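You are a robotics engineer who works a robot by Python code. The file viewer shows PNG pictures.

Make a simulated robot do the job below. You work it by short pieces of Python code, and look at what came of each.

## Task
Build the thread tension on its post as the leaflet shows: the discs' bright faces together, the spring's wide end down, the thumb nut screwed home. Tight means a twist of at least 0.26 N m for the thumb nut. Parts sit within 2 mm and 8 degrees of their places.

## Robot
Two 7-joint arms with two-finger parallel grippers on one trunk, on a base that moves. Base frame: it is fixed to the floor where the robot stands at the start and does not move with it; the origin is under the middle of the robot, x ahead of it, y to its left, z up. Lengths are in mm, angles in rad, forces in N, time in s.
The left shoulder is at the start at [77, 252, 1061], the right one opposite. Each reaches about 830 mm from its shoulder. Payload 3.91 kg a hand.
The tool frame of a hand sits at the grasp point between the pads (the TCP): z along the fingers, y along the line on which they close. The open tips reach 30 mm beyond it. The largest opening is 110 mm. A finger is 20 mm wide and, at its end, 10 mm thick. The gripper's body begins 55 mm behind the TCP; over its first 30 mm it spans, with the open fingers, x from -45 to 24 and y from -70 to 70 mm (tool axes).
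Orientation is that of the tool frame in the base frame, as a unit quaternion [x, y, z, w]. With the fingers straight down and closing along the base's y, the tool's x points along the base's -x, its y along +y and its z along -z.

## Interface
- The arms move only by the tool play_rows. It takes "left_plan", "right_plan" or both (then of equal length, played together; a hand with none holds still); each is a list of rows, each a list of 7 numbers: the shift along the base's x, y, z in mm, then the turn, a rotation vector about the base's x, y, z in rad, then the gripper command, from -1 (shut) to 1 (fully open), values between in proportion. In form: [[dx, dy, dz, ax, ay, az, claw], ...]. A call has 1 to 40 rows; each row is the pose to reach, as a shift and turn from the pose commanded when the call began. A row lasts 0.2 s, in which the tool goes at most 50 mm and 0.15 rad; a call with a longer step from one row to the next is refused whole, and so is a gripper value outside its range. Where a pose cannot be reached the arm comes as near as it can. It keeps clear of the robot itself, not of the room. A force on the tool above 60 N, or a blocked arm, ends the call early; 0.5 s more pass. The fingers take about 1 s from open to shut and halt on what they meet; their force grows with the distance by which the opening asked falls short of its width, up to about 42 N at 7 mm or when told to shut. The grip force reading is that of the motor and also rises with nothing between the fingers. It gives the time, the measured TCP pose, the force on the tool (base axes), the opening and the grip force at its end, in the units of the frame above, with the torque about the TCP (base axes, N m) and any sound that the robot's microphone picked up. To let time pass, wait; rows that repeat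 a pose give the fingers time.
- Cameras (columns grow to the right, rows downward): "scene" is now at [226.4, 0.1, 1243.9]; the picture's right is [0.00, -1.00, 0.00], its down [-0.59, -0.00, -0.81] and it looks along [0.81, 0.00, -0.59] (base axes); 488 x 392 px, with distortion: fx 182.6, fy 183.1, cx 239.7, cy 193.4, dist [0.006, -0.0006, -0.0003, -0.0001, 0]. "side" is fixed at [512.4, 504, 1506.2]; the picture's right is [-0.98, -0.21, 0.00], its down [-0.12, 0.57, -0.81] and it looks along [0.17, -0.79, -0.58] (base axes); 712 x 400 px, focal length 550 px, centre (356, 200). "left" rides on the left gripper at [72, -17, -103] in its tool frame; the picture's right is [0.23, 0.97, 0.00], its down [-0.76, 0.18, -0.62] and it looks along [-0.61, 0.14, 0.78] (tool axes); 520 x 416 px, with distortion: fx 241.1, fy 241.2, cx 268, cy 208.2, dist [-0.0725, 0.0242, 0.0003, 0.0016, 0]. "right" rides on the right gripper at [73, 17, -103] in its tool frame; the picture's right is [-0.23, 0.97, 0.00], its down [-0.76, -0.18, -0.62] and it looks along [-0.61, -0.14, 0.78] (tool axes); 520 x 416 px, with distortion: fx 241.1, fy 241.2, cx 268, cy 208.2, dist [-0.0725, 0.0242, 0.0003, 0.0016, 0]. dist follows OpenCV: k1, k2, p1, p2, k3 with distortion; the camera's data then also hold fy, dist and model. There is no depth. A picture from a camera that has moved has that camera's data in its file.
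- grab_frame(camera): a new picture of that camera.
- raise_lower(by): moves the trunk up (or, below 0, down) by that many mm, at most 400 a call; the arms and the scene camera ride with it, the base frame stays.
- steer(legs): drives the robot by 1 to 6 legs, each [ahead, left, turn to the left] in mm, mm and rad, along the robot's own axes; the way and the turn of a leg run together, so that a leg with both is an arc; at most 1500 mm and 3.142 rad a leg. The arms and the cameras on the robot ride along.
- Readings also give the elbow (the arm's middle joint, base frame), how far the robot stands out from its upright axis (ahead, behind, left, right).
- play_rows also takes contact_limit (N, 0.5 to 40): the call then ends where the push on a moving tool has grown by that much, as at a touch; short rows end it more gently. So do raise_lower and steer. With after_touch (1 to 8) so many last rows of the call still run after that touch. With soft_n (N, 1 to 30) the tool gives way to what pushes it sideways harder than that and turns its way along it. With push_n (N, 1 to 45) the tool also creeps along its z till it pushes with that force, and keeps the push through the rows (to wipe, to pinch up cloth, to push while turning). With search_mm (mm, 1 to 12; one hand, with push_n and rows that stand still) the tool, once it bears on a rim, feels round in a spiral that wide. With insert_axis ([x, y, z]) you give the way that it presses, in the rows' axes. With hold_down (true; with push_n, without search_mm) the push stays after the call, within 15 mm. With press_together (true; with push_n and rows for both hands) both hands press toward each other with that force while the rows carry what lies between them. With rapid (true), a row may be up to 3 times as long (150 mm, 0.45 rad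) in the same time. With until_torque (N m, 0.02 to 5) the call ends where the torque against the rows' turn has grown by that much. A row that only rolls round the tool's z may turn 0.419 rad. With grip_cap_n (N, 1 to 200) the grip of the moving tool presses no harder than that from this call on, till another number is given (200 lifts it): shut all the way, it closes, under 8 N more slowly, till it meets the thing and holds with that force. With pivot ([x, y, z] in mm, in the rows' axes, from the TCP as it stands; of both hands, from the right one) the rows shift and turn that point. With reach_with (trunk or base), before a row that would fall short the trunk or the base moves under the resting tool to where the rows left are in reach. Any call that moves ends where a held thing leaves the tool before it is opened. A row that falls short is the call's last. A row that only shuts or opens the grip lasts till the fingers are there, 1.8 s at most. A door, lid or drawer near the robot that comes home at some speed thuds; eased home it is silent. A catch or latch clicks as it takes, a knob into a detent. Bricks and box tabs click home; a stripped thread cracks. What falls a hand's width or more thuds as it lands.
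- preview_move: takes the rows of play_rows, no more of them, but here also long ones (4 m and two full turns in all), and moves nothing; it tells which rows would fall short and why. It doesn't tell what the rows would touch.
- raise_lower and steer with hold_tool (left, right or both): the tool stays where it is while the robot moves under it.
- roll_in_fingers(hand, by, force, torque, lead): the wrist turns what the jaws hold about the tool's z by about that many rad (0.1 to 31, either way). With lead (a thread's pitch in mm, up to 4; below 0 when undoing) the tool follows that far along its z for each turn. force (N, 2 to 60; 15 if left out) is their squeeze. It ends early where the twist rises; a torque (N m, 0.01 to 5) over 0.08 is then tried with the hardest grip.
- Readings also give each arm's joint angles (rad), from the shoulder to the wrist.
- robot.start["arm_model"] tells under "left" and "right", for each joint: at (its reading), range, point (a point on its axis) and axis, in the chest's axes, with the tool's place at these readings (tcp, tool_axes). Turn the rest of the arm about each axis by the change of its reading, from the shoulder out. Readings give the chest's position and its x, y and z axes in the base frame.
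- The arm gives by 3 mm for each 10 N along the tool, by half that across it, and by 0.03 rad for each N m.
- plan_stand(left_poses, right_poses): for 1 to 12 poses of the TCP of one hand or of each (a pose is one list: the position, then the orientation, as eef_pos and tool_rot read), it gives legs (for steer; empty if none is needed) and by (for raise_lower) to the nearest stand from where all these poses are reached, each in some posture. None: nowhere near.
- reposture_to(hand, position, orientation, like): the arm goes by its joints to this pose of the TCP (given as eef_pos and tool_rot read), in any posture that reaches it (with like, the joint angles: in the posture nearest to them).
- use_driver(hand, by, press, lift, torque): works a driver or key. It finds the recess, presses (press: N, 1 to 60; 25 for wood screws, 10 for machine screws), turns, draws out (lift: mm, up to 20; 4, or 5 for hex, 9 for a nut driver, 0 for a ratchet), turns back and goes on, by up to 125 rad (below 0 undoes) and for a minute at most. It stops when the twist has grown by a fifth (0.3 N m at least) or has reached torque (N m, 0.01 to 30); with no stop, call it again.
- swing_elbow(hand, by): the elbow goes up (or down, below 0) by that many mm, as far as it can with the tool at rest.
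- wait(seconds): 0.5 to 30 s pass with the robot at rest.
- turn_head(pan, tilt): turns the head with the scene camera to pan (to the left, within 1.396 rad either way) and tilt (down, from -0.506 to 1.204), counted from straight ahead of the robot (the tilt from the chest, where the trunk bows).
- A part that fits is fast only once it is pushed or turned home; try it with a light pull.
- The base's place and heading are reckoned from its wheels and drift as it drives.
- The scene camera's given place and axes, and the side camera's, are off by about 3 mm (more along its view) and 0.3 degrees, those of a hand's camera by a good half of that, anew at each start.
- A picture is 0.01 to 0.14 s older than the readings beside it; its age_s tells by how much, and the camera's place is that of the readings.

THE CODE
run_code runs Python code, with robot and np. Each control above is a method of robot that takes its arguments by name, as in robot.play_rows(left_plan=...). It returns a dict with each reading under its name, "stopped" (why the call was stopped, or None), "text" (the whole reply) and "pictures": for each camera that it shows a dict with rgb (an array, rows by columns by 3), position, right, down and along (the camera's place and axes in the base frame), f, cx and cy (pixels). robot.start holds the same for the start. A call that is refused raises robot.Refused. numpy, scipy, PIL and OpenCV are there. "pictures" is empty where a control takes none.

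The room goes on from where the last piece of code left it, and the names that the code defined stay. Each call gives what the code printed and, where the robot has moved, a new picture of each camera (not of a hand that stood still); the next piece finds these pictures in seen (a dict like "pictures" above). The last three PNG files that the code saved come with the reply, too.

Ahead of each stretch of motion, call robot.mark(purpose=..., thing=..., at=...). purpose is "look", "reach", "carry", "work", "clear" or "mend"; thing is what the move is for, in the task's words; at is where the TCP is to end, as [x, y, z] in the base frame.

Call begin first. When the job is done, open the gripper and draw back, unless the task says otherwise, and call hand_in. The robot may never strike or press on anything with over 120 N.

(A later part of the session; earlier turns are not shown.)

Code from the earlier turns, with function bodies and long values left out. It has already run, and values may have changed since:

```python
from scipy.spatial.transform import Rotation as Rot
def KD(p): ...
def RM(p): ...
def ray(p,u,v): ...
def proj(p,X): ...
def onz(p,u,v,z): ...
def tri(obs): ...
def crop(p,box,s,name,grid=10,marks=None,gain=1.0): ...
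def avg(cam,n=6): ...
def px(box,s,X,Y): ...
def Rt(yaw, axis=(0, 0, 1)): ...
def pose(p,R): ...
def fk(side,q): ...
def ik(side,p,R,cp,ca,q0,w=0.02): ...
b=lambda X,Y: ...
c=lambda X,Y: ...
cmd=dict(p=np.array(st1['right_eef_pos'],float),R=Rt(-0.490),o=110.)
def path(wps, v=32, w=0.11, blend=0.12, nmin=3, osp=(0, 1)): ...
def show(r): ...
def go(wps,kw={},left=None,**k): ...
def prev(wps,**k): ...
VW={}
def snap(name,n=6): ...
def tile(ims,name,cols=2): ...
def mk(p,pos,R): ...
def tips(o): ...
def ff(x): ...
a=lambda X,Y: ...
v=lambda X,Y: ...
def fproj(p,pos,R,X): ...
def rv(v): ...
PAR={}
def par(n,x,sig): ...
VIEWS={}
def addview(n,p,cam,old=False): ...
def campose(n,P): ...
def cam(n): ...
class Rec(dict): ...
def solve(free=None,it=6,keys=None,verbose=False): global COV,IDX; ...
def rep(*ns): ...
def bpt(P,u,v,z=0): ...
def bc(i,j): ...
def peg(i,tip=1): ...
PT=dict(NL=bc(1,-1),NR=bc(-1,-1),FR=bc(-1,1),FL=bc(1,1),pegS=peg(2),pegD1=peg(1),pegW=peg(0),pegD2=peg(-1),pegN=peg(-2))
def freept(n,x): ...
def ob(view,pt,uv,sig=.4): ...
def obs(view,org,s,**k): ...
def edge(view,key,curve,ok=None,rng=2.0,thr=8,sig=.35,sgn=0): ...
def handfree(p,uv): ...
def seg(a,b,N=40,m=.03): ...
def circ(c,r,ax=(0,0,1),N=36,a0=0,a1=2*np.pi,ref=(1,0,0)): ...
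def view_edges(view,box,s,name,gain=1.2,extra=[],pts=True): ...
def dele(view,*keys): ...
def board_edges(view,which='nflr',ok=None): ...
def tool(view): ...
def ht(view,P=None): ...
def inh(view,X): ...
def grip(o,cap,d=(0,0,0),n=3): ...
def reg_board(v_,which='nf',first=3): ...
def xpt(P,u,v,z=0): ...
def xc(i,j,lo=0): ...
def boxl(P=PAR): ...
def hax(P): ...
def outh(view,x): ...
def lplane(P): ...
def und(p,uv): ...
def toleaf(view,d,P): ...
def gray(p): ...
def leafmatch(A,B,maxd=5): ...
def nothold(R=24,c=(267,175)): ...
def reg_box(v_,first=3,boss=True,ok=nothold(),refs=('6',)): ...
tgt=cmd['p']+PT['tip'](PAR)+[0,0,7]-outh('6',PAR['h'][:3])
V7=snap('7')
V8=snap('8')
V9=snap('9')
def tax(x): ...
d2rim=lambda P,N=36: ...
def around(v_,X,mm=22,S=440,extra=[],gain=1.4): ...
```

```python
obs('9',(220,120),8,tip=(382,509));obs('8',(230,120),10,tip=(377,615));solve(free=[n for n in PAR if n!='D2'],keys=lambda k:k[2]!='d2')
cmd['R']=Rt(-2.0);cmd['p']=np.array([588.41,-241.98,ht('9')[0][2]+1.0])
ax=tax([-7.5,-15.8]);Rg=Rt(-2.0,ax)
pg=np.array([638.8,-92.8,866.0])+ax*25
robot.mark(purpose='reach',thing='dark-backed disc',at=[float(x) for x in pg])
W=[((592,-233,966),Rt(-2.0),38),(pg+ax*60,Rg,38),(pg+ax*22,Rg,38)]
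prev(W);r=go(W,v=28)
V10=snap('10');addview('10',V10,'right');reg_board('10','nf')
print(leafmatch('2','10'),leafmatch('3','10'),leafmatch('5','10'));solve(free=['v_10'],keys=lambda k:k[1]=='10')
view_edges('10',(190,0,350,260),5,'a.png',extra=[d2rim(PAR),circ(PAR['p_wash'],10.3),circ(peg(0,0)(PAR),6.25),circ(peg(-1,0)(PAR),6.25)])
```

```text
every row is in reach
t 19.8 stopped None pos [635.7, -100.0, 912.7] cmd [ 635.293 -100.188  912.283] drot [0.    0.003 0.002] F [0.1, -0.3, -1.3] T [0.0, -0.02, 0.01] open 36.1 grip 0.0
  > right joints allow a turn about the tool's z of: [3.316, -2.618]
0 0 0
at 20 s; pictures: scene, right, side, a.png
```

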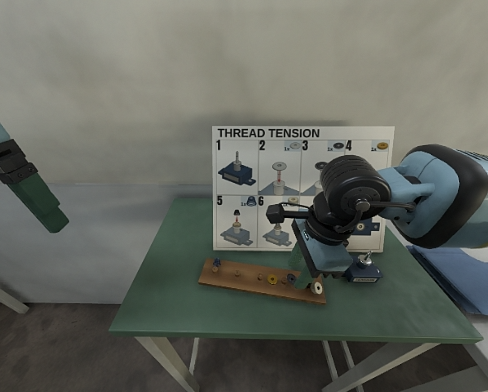

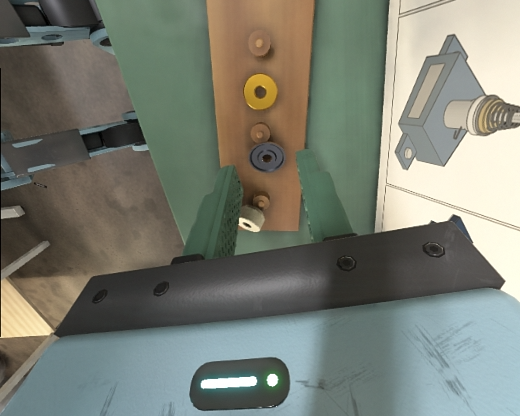

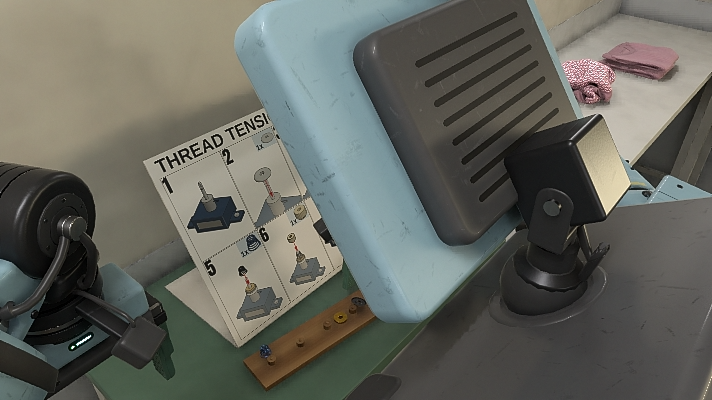

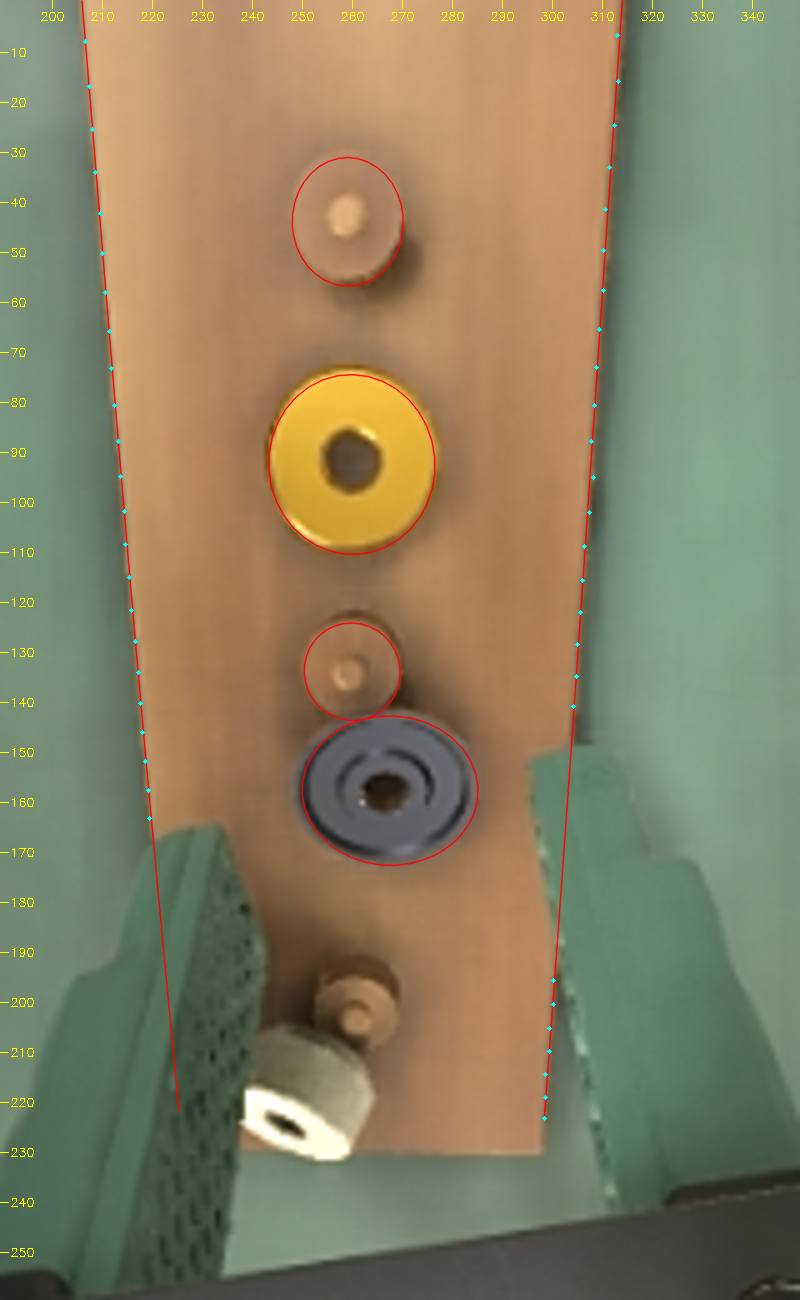

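```python
obs('10',(190,0),5,pegW=(346,215),pegD2=(348,675),pegN=(356,1018),FR=(543,1155),wash=(352,461),d2=(384,792),nut=(285,1126))
edge('10','br',seg(PT['NR'],PT['FR'],20),ok=lambda uv:uv[:,0]>262,rng=1.5)
def wedges(v_,rng=1.5):
    edge(v_,'wo',lambda P:circ(P['p_wash'],P['ws'][0],N=30),rng=rng);edge(v_,'wh',lambda P:circ(P['p_wash'],P['ws'][1],N=14),rng=rng)
def pedge(v_,i,ok=None): edge(v_,'p%d'%i,lambda P:circ(peg(i,0)(P),P['peg'][3],N=24),rng=1.2,ok=ok,thr=6)
wedges('10');pedge('10',0)
for v_ in ('1','5','L1','S0','C2','2'): dele(v_,'d2')
solve(verbose=True);rep('board','peg','p_wash','ws','p_d2','p_nut','v_10','m_right')
# silhouette of a body of revolution: list of (radius,height along the axis)
def sil(view,fn,N=36):
    th=np.linspace(0,2*np.pi,N);dirs=np.c_[np.cos(th),np.sin(th)]
    uv=fproj(VIEWS[view]['p'],*campose(view,PAR),fn(PAR));idx=(uv@dirs.T).argmax(0)
    return lambda P:fn(P)[idx]
par('D2s',[12.1,2.0,0],[.1,.5,.7])
def d2body(P):
    a_=tax(P['D2'][3:]);c_=P['D2'][:3];s=P['D2s']
    return np.r_[circ(c_,s[0],a_,N=181),circ(c_-a_*s[1],s[0],a_,N=181),circ(c_-a_*3.5,s[0]-2.5,a_,N=181)]
PAR['D2']=np.array([638.4,-92.6,866.7,-14,-30])
PT['d2h']=lambda P:P['D2'][:3]+tax(P['D2'][3:])*P['D2s'][2]
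obs('10',(190,0),5,d2h=(384,792));obs('1',(225,125),10,d2h=(603,451));obs('L1',(0,0),6,d2h=(367,252))
for it in range(4):
    for v_ in ('1','5','L1','10','2'): edge(v_,'d2',sil(v_,d2body),rng=1.3,sig=.4)
    solve(free=['D2','D2s'])
solve();rep('D2','D2s','board');print(PT['pegD2'](PAR))
tile([around(v_,PAR['D2'][:3],extra=[d2rim(PAR)] if v_ in('S0',) else []) for v_ in ('1','5','L1','S0','10','2')],'b.png',3)
crop(V10,(240,115,295,180),16,'a.png',gain=1.6)
```

```text
cost 483.27696203834796
board [675.55 -37.14  91.75 260.69  59.78 859.21] +- [0.51 0.52 0.14 0.4  0.11 1.23]
peg [50.14 -0.02  0.06  6.2   7.78  2.58] +- [0.1  0.09 0.05 0.03 0.55 0.62]
p_wash [659.98 -57.61 863.21] +- [0.51 0.5  1.24]
ws [10.2   3.54] +- [0.04 0.06]
p_d2 [638.46 -92.58 866.92] +- [0.57 0.59 1.48]
p_nut [ 597.44 -122.24  875.02] +- [0.51 0.52 1.28]
v_10 [-0.37 -0.06  0.19 -0.03  0.06  0.04] +- [0.31 0.33 0.27 0.14 0.15 0.1 ]
m_right [ 0.14 -1.25  0.17  0.17  0.29 -0.21] +- [0.59 0.86 0.95 0.13 0.16 0.14]
D2 [638.88 -93.1  866.25 -16.05 -32.46] +- [0.49 0.48 1.22 1.19 1.5 ]
D2s [12.06  1.17 -0.12] +- [0.06 0.25 0.29]
board [675.56 -37.02  91.73 260.66  59.81 859.02] +- [0.51 0.51 0.14 0.4  0.11 1.21]
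[645.106 -76.882 869.413]
at 20 s; pictures: b.png, a.png
```

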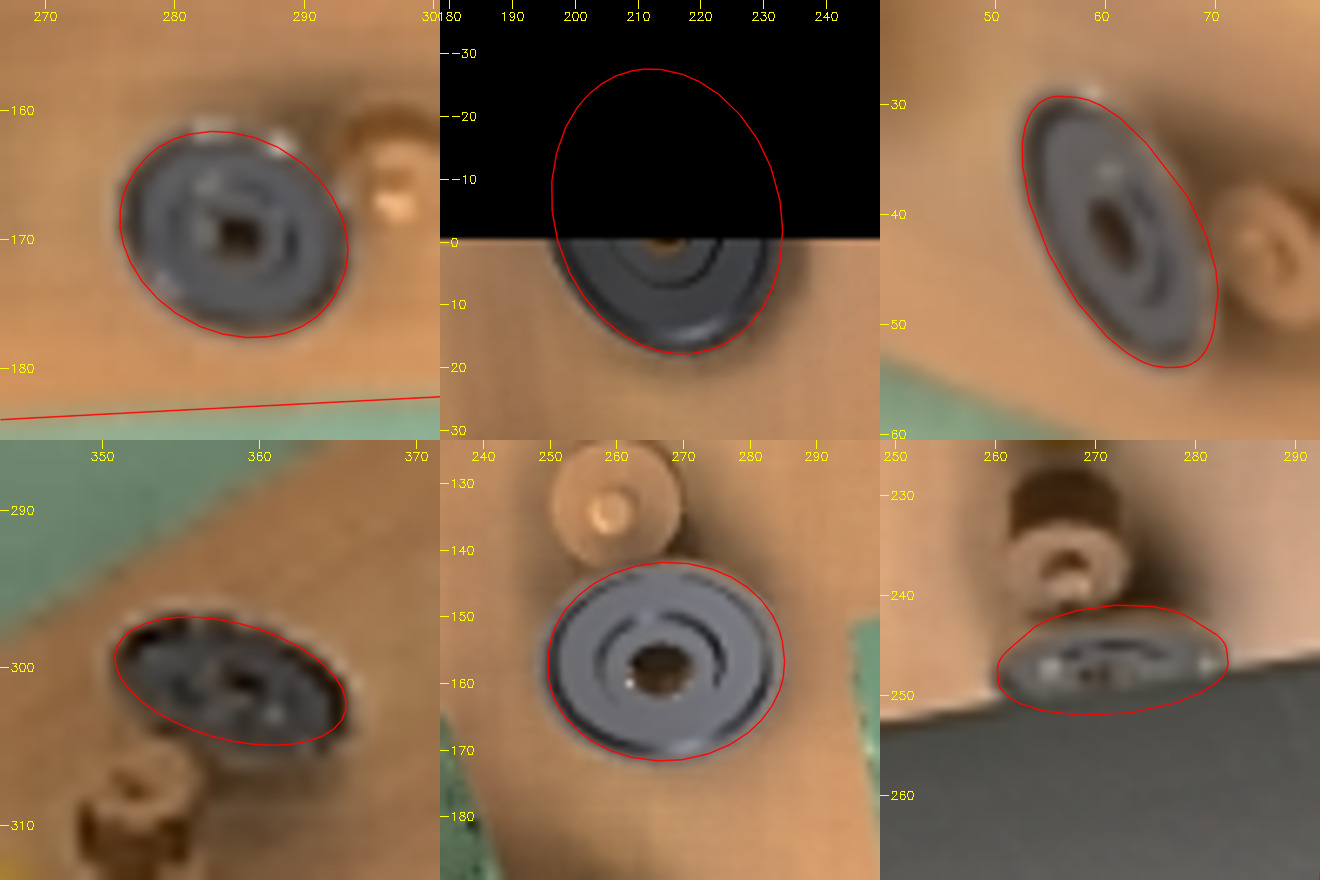

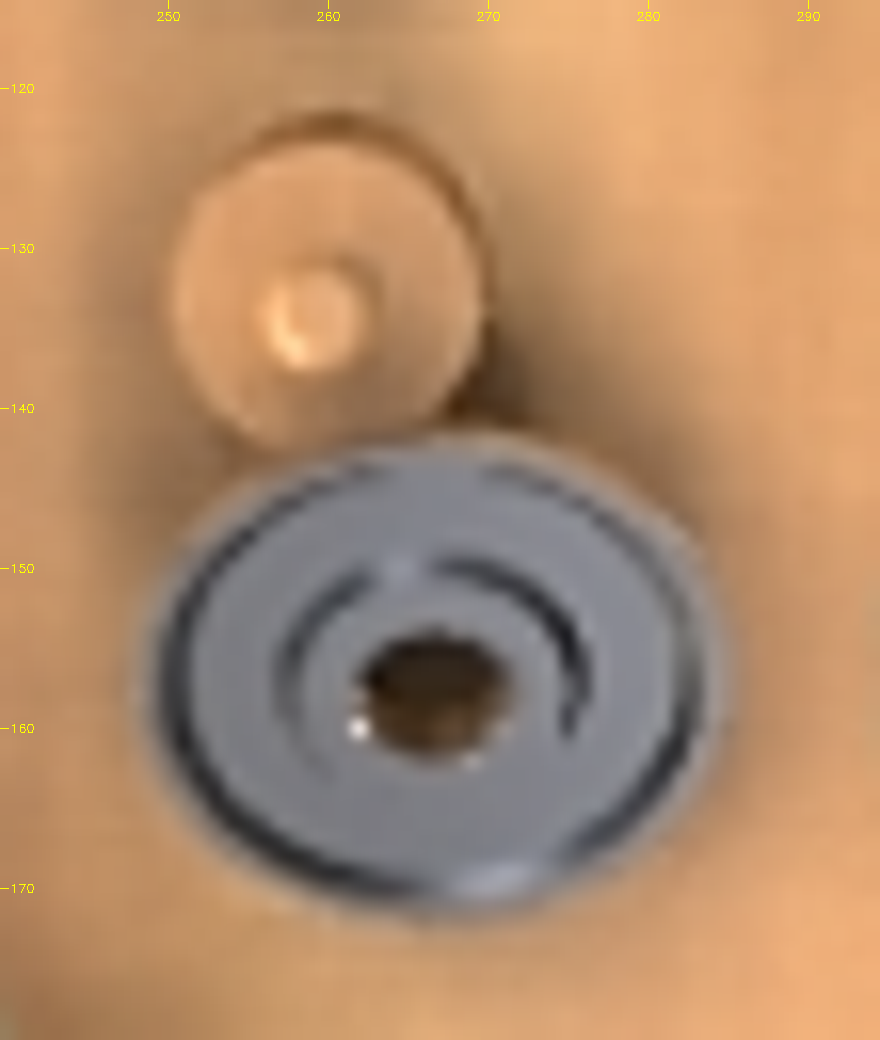

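```python
def aim(view,X,xh,Rnew=None):
    # commanded position that brings hand point xh to world point X, with the tool at Rnew
    p,R=ht(view);Rn=Rnew if Rnew is not None else cmd['R'];dR=(Rn*cmd['R'].inv()).as_matrix();tp=tool(view)[0]
    return cmd['p']+np.array(X)-(tp+dR@(p+R@np.array(xh)-tp))
def lowtip(view):
    p,R=ht(view);return np.array([(p+R@np.array([x,y,27.6]))[2] for x in(-10,10) for y in (-20,20)])-PAR['board'][5]
tgt=aim('10',PAR['D2'][:3]+[-.2,.1,0],[-1,-.45,23.3]);print(tgt)
r=go([(tgt,cmd['R'],36)],v=4,kw=dict(contact_limit=5))
V11=snap('11');addview('11',V11,'right');leafmatch('10','11',8);solve(free=['v_11'],keys=lambda k:k[1]=='11');reg_board('11','nf',1.5);wedges('11');pedge('11',0);print(leafmatch('10','11'));solve(verbose=True)
print(lowtip('11'),inh('11',PAR['D2'][:3]),tax(PAR['D2'][3:])@ht('11')[1],ht('11')[0]-cmd['p'])
view_edges('11',(210,80,330,220),8,'a.png',extra=[d2rim(PAR)])
```

```text
[637.086 -95.715 890.265]
t 21.7 stopped None pos [635.8, -94.9, 892.7] cmd [637.086 -95.715 890.265] drot [0.    0.003 0.002] F [-1.2, 0.0, 1.9] T [-0.03, 0.01, -0.01] open 36.1 grip 0.0
  > right joints allow a turn about the tool's z of: [3.316, -2.618]
24
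cost 587.1864541101976
[2.483 2.583 5.981 6.08 ] [-1.408  0.359 24.354] [-0.185 -0.01  -0.983] [0.234 0.12  0.711]
at 22 s; pictures: scene, right, side, a.png
```

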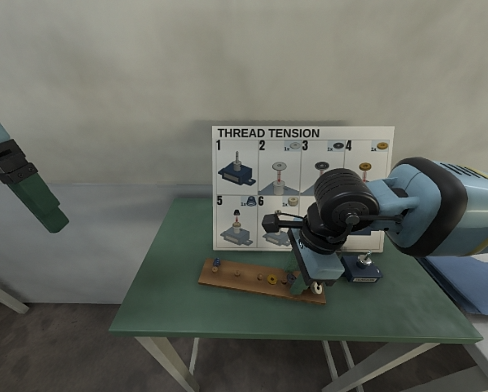

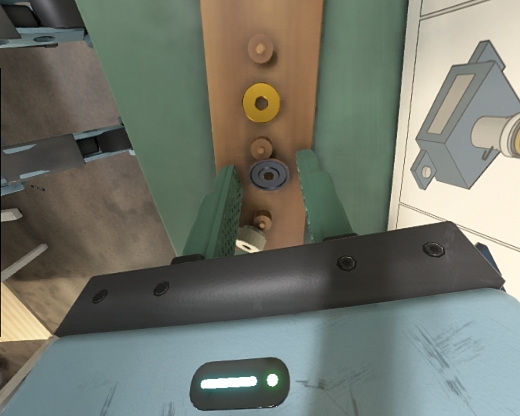

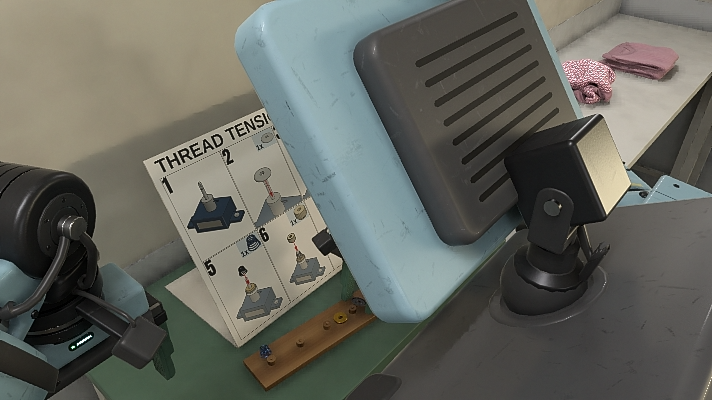

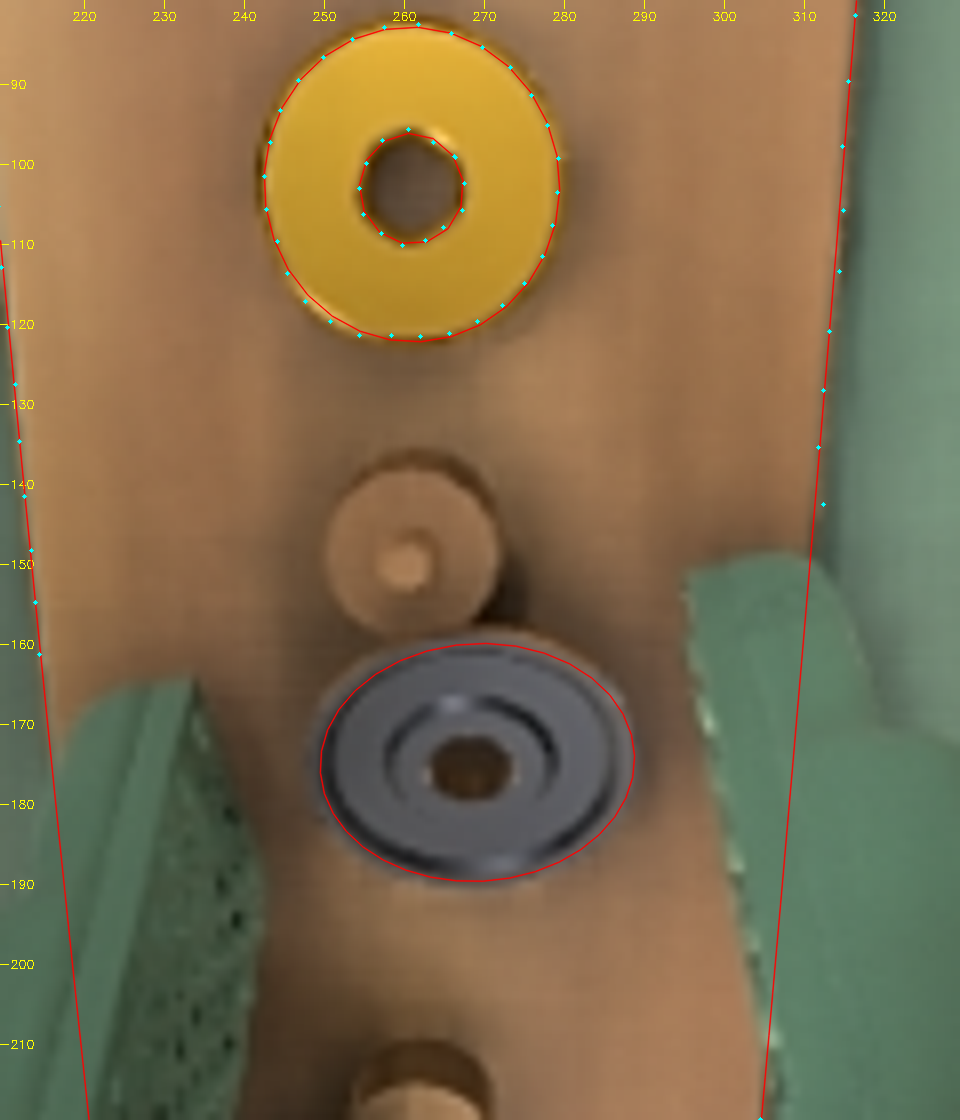

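```python
obs('11',(210,80),8,d2h=(470,768))
edge('11','d2',sil('11',d2body),rng=1.0,sig=.4);solve();rep('D2','D2s')
d=cmd['R'].apply([0,.4,0])+[0,0,.9]
r=grip(0,10,d,n=5)
V12=snap('12');addview('12',V12,'right');leafmatch('11','12',8);solve(free=['v_12'],keys=lambda k:k[1]=='12');reg_board('12','nf',1.5);wedges('12');pedge('12',0);print(leafmatch('11','12'));solve(verbose=True)
print(lowtip('12'),inh('12',PAR['D2'][:3]),tax(PAR['D2'][3:])@ht('12')[1],ht('12')[0]-cmd['p'])
view_edges('12',(210,80,330,220),8,'a.png',extra=[d2rim(PAR),circ(PT['d2h'](PAR),3.3,tax(PAR['D2'][3:]))])
```

```text
D2 [638.93 -93.2  866.67 -15.68 -31.69] +- [0.49 0.48 1.18 1.03 1.3 ]
D2s [12.03  1.17 -0.12] +- [0.05 0.24 0.25]
t 22.8 stopped None pos [637.7, -96.3, 891.1] cmd [637.449 -95.881 891.166] drot [-0.003  0.003  0.002] F [0.0, -0.2, 0.6] T [-0.01, 0.01, 0.02] open 24.3 grip 11.0
  > right joints allow a turn about the tool's z of: [3.316, -2.618]
22
cost 647.7538187079208
[2.442 2.55  5.923 6.031] [-1.415 -0.685 24.375] [-0.178 -0.009 -0.984] [ 0.837 -0.13  -0.415]
at 23 s; pictures: scene, right, side, a.png
```

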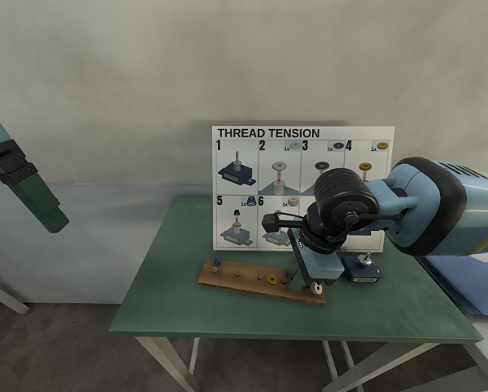

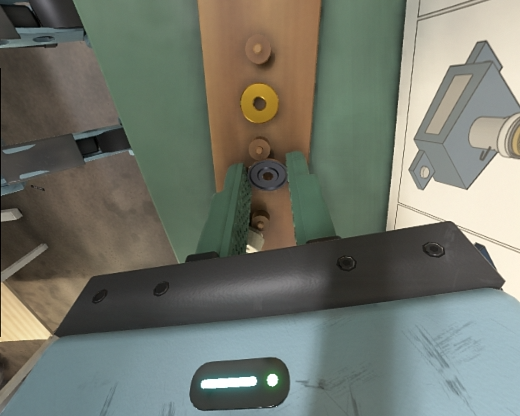

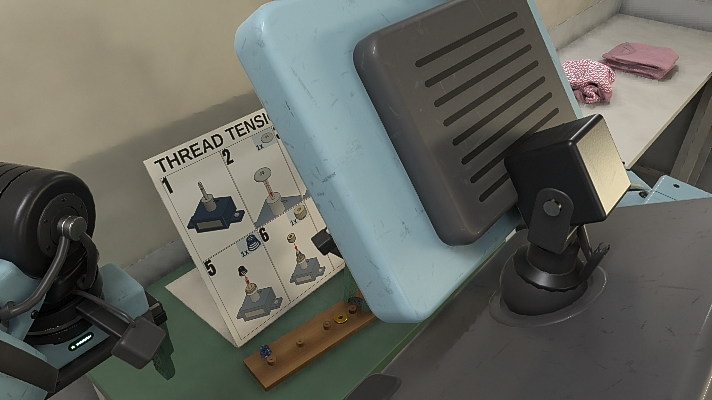

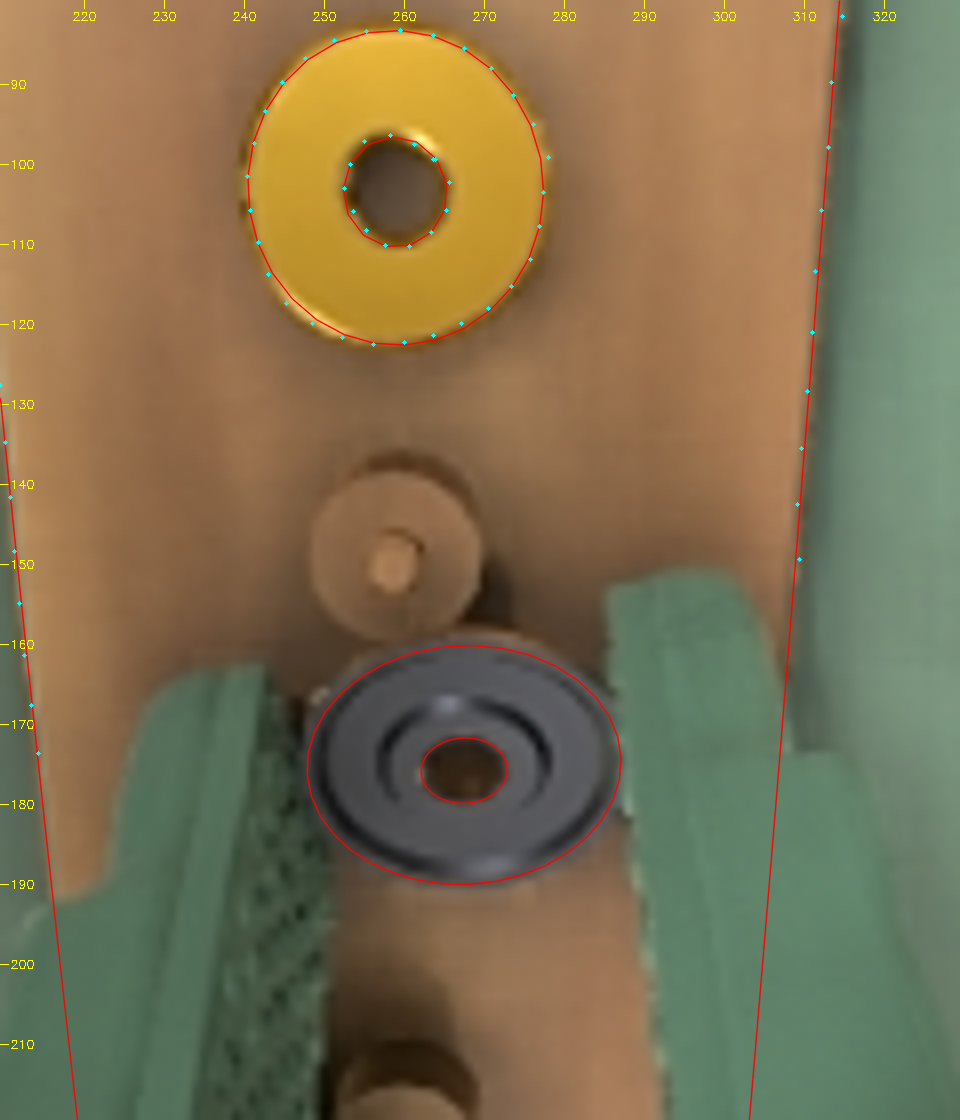

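```python
hp=inh('12',PAR['D2'][:3])+[0,.1,0];ha=tax(PAR['D2'][3:])@ht('12')[1]
def level(view,ha):
    a_=ht(view)[1]@ha;v_=np.cross(a_,[0,0,1]);return Rot.from_rotvec(v_/np.linalg.norm(v_)*np.arcsin(np.linalg.norm(v_)))*cmd['R']
Rn=level('12',ha);tgt=aim('12',PT['tip'](PAR)+[0,0,10],hp,Rn);print(tgt)
robot.mark(purpose='carry',thing='dark-backed disc',at=[float(x) for x in tgt-[0,0,32]])
W=[(cmd['p']+[-3,-7,45],cmd['R'],0),(tgt+[2,6,26],Rn,0),(tgt,Rn,0)]
prev(W);r=go(W,v=26)
V13=snap('13');addview('13',V13,'right');reg_box('13',refs=('6','7'),boss=False);solve(verbose=True)
print(outh('13',hp)-PT['tip'](PAR),ht('13')[1]@ha,ht('13')[0]-cmd['p'])
def held(v_,hp,ha,rs): return [circ(outh(v_,hp+ha*h),r_,ht(v_)[1]@ha) for r_,h in rs]
view_edges('13',(210,70,330,210),8,'a.png',extra=held('13',hp,ha,[(12.03,0),(3.3,0)])+[circ(PT['tip'](PAR),1.8),circ(PT['boss'](PAR)+[0,0,1],12.1)])
```

```text
[ 590.525 -236.862  962.192]
every row is in reach
t 25.4 stopped None pos [591.0, -238.3, 963.7] cmd [ 590.525 -236.862  962.192] drot [0.003 0.002 0.   ] F [-0.2, 0.4, 0.1] T [0.01, -0.02, -0.01] open 24.2 grip 11.0
  > right joints allow a turn about the tool's z of: [3.491, -2.443]
cost 669.6214182484646
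[ 0.43  -0.311 11.125] [-0.003 -0.004  1.   ] [ 1.081 -0.728  0.736]
at 25 s; pictures: scene, right, side, a.png
```

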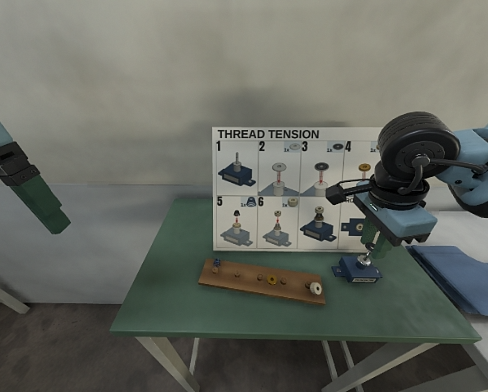

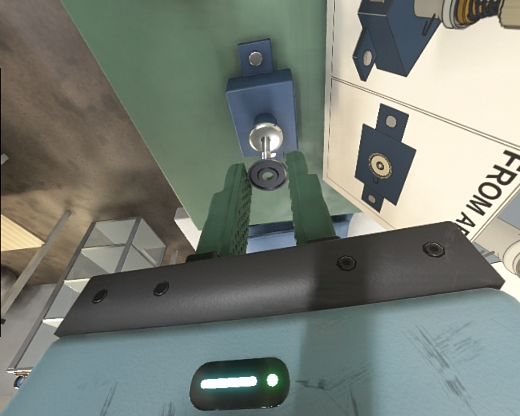

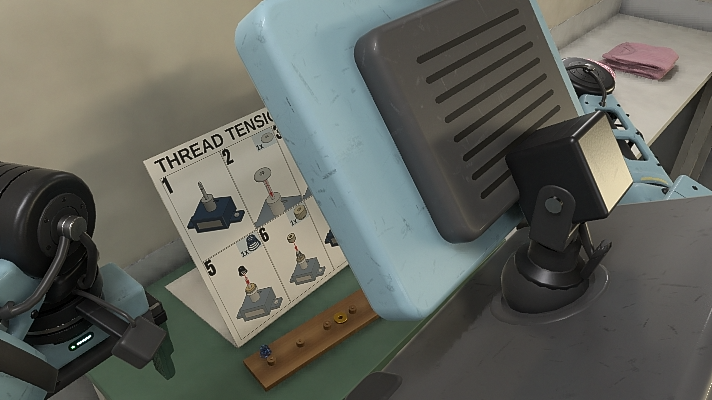

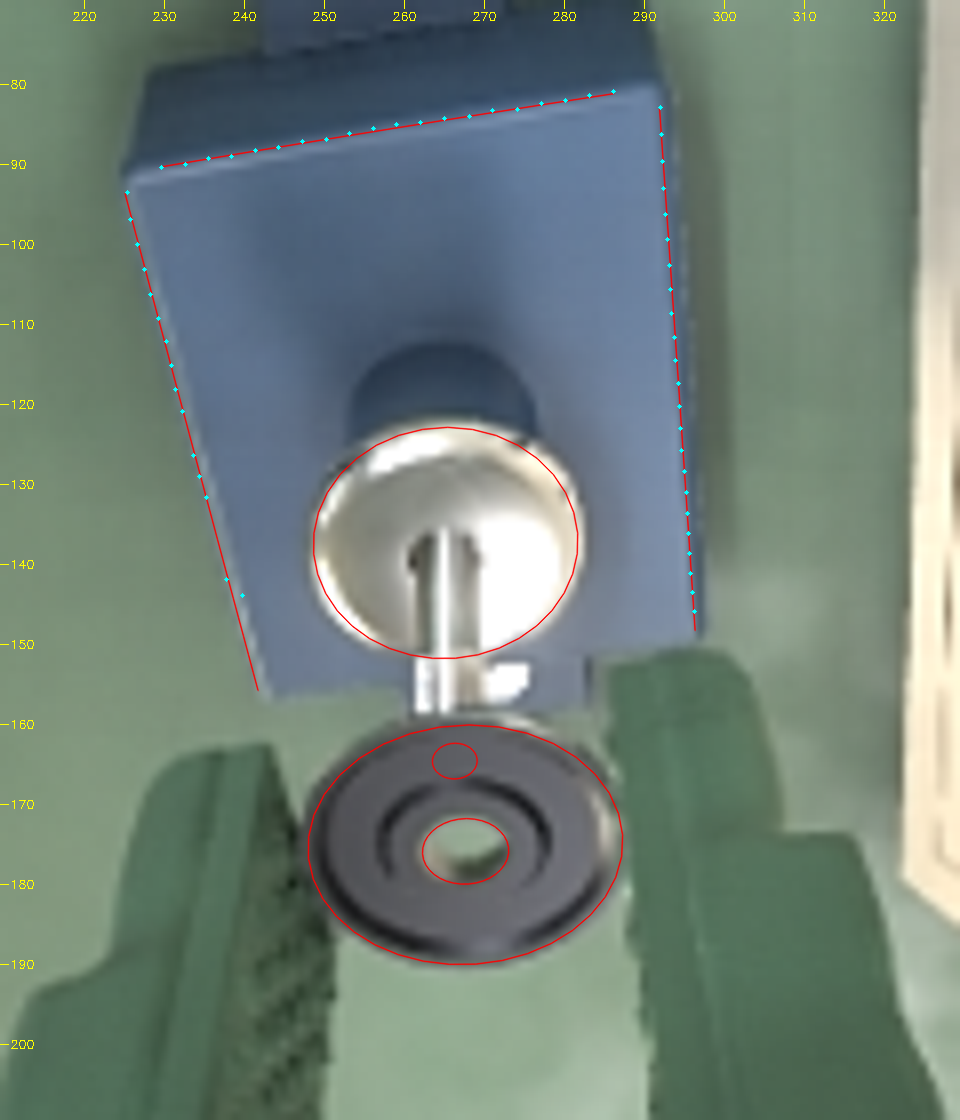

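```python
t1=aim('13',PT['tip'](PAR)+[0,0,7],hp)
r=go([(t1,cmd['R'],0),(t1-[0,0,12],cmd['R'],0)],v=3.5,kw=dict(contact_limit=4))
V14=snap('14');addview('14',V14,'right');reg_box('14',refs=('13',),boss=False);solve(verbose=True)
print(outh('14',hp)-PT['tip'](PAR),ht('14')[1]@ha,ht('14')[0]-cmd['p'])
view_edges('14',(230,110,310,200),10,'a.png',extra=held('14',hp,ha,[(12.03,0),(3.3,0)])+[circ(PT['tip'](PAR),1.8)])
```

```text
t 27.1 stopped None pos [590.0, -237.9, 946.1] cmd [ 590.095 -236.551  946.067] drot [0.003 0.002 0.   ] F [-0.5, 0.1, -0.2] T [0.04, 0.0, -0.01] open 24.2 grip 10.7
  > right joints allow a turn about the tool's z of: [3.491, -2.443]
cost 685.6675123367446
[-0.38   0.072 -5.821] [-0.002 -0.004  1.   ] [ 0.693 -0.672  0.061]
at 27 s; pictures: scene, right, side, a.png
```

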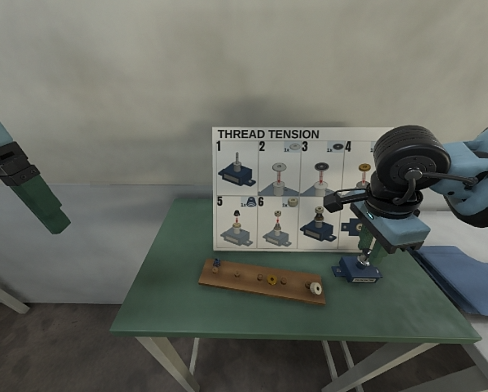

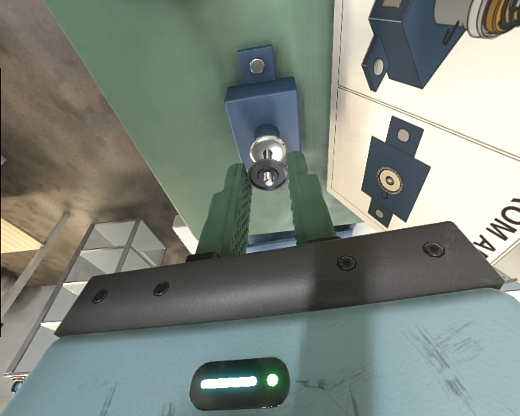

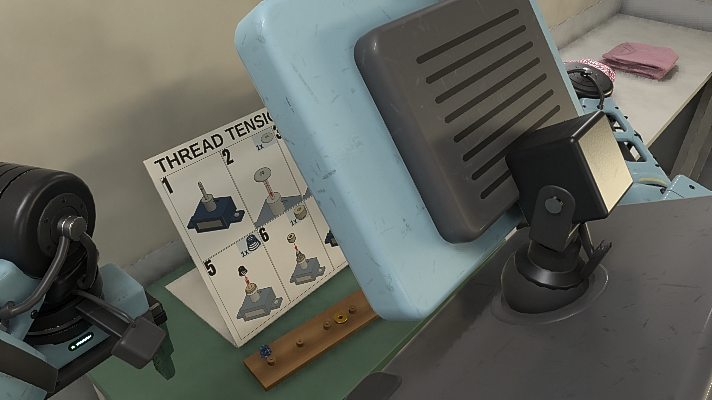

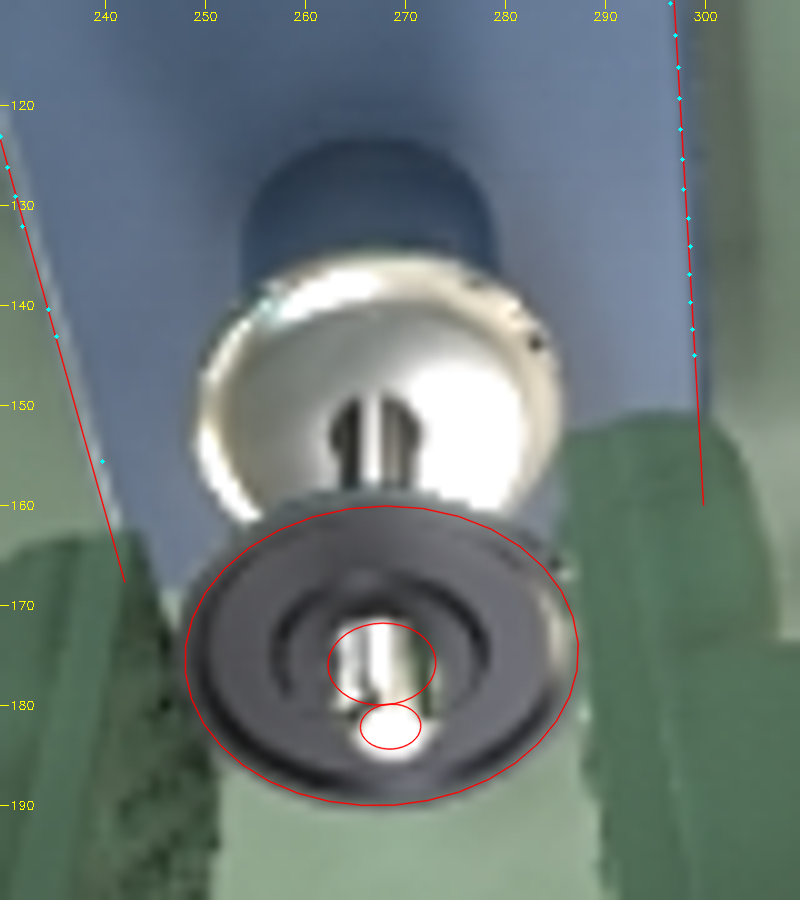

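```python
r=go([(cmd['p']+[.3,-.15,-17],cmd['R'],0)],v=3.8,kw=dict(contact_limit=5))
if not r['stopped']:
    robot.mark(purpose='clear',thing='dark-backed disc',at=[float(x) for x in cmd['p']])
    r=grip(33,10,n=1)
V15=snap('15');addview('15',V15,'right');reg_box('15',refs=('14',),boss=False);solve(verbose=True)
print(outh('15',hp)-PT['boss'](PAR),ht('15')[0]-cmd['p'])
view_edges('15',(230,120,310,210),10,'a.png',extra=[circ(PT['tip'](PAR),1.8),circ(PT['boss'](PAR)+[0,0,7],12.1)])
```

```text
t 28.7 stopped None pos [591.6, -237.8, 929.2] cmd [ 590.395 -236.701  929.067] drot [0.003 0.002 0.   ] F [-0.4, 0.5, 0.8] T [0.02, 0.03, 0.02] open 24.2 grip 9.6
  > right joints allow a turn about the tool's z of: [3.491, -2.443]
t 29.3 stopped None pos [591.5, -237.8, 929.2] cmd [ 590.395 -236.701  929.067] drot [0.003 0.002 0.   ] F [0.5, 0.1, 0.0] T [0.02, -0.03, 0.02] open 33.2 grip 0.0
  > right joints allow a turn about the tool's z of: [3.491, -2.443]
cost 696.0875047926911
[ 0.009 -0.002  8.808] [ 0.902 -0.59  -0.726]
at 29 s; pictures: scene, right, side, a.png
```

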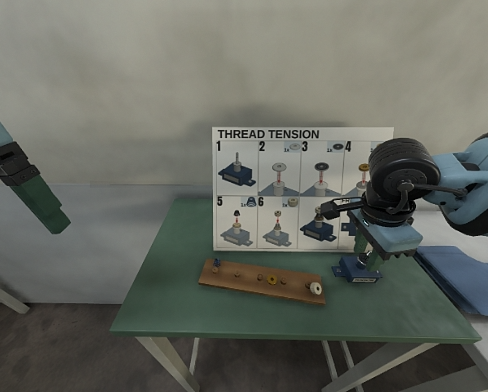

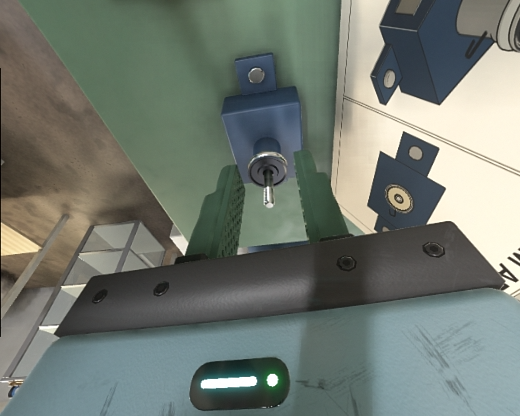

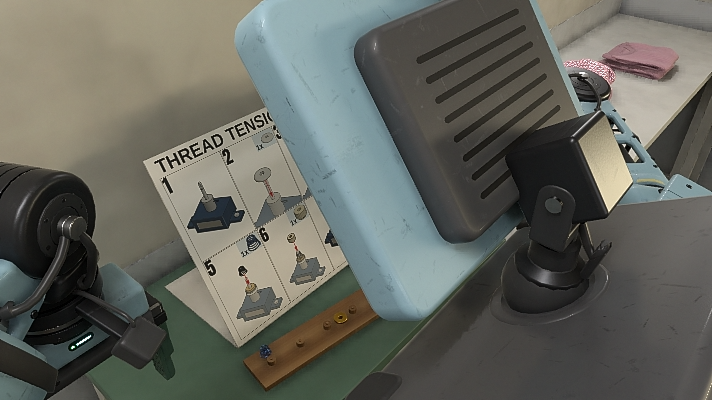

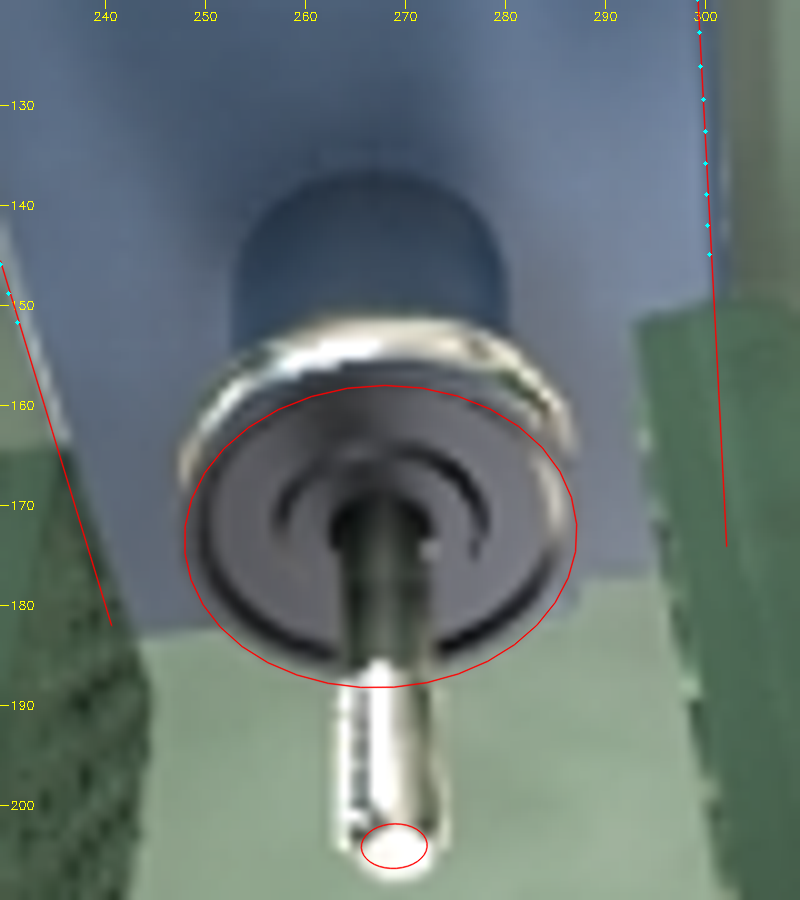

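```python
obs('15',(230,120),10,tip=(396,851));solve()
Rn=Rt(-2.05);pg=aim('15',PAR['p_wash'],[0,-.45,26.3],Rn);print(pg)
robot.mark(purpose='reach',thing='yellow washer',at=[float(x) for x in pg])
W=[(cmd['p']+[5,12,40],cmd['R'],33),(pg+[-4,-10,65],Rn,33),(pg+[0,0,14],Rn,33)]
prev(W);r=go(W,v=28)
def reg_w(n,ref,wash=True):
    snap(n);addview(n,VW[n],'right');leafmatch(ref,n,8);solve(free=['v_'+n],keys=lambda k:k[1]==n);reg_board(n,'nf',2)
    if wash: wedges(n)
    pedge(n,0);print(leafmatch(ref,n));solve(verbose=True)
reg_w('16','10');print(lowtip('16'),inh('16',PAR['p_wash']),ht('16')[0]-cmd['p'],ht('16')[1][:,2],tool('16')[1].as_matrix()[:,2]);rep('p_wash','ws','board')
view_edges('16',(190,0,350,260),5,'a.png')
```

```text
[659.398 -57.272 890.397]
every row is in reach
t 32.3 stopped None pos [660.3, -56.5, 905.3] cmd [659.398 -57.272 904.397] drot [-0.003  0.005  0.001] F [0.0, -0.7, -0.2] T [-0.01, 0.01, -0.03] open 33.2 grip 0.1
  > right joints allow a turn about the tool's z of: [3.142, -2.793]
12
cost 745.7569536407016
[17.285 17.218 17.254 17.186] [-0.998  0.554 40.976] [ 0.719  0.994 -0.22 ] [-0.002 -0.001 -1.   ] [-0.005 -0.002 -1.   ]
p_wash [660.06 -57.45 863.2 ] +- [0.49 0.47 1.04]
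ws [10.21  3.54] +- [0.03 0.03]
board [675.63 -37.    91.72 260.72  59.84 859.34] +- [0.49 0.48 0.12 0.37 0.1  1.04]
at 32 s; pictures: scene, right, side, a.png
```

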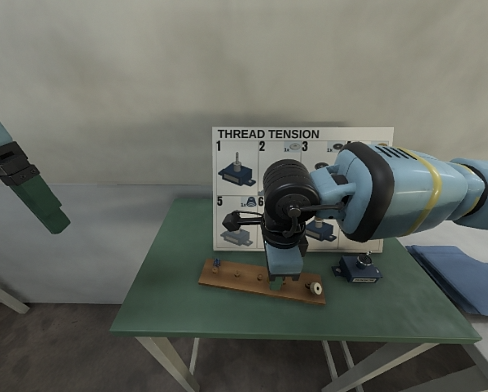

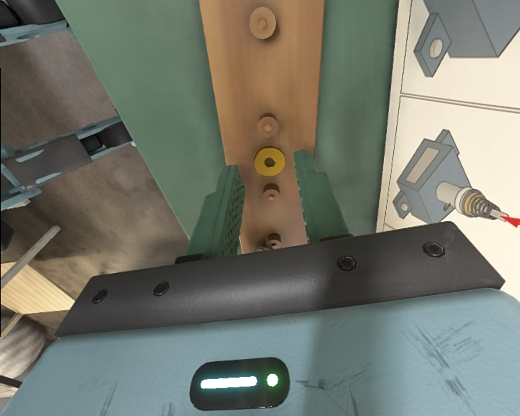

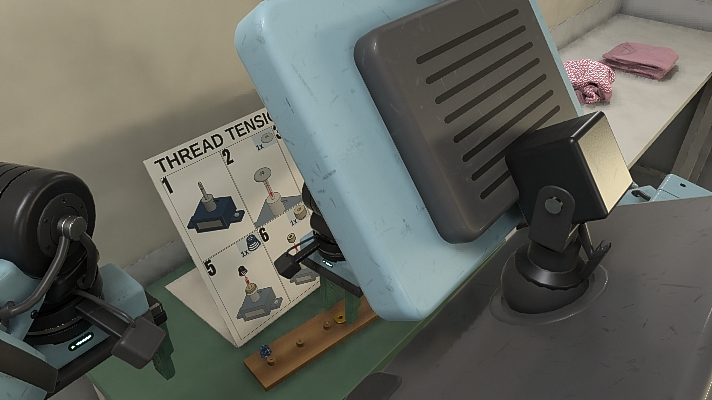

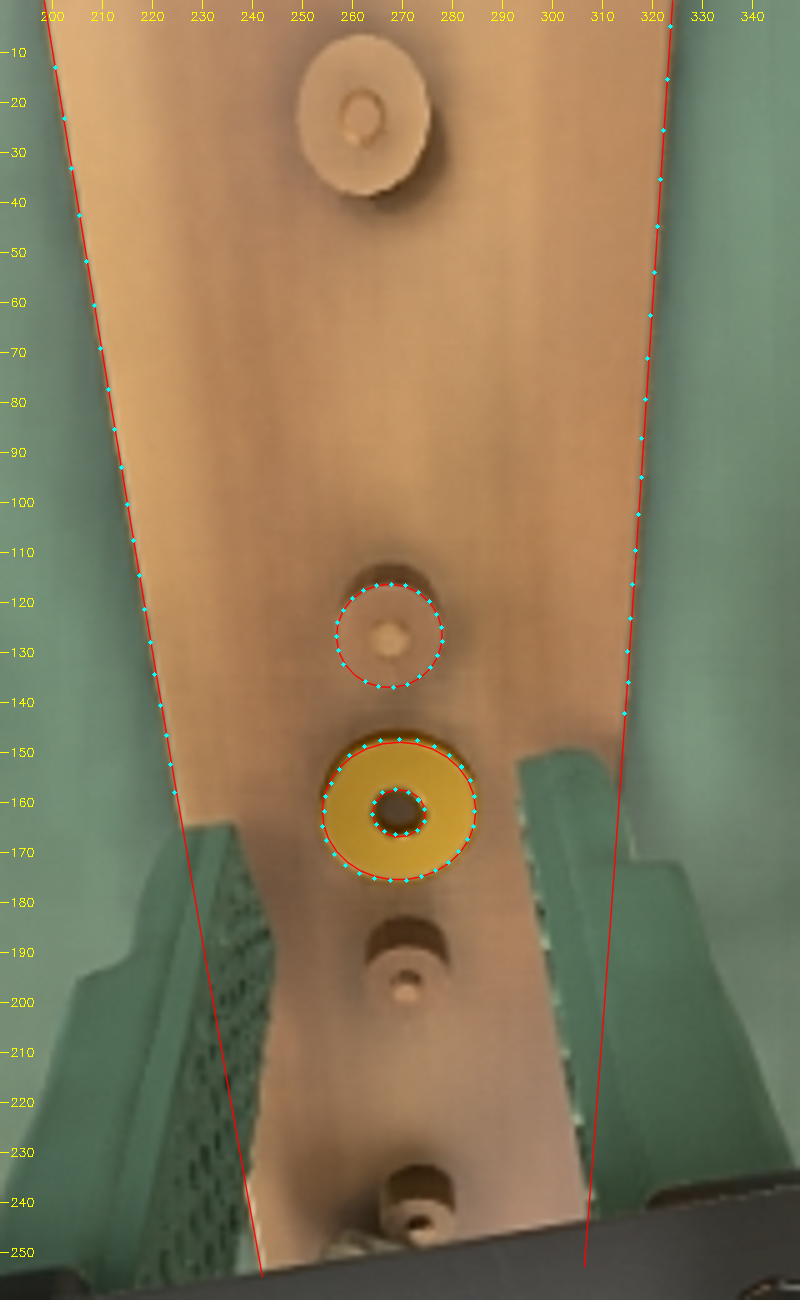

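```python
tgt=aim('16',PAR['p_wash'],[0,-.45,25.5])
r=go([(tgt,cmd['R'],33)],v=3.5,kw=dict(contact_limit=5))
reg_w('17','16');print(lowtip('17'),inh('17',PAR['p_wash']),ht('17')[0]-cmd['p'],lowtip('11'),lowtip('12'),lowtip('3'))
q=robot.grab_frame(camera='right');print(q.keys())
view_edges('17',(210,100,330,220),8,'a.png')
```

```text
t 33.8 stopped None pos [660.0, -58.0, 889.5] cmd [659.801 -58.628 888.92 ] drot [-0.002  0.003  0.001] F [-1.1, -0.3, 1.5] T [0.0, -0.06, 0.0] open 33.2 grip 0.0
  > right joints allow a turn about the tool's z of: [3.142, -2.793]
29
cost 794.992497788823
[2.529 2.547 2.522 2.54 ] [ 0.459 -1.941 26.276] [ 1.787 -0.028  0.447] [2.712 2.862 6.219 6.37 ] [2.593 2.749 6.085 6.241] [2.953 3.182 3.008 3.236]
dict_keys(['stopped', 'text', 'taken', 'pictures'])
at 34 s; pictures: scene, right, side, a.png
```

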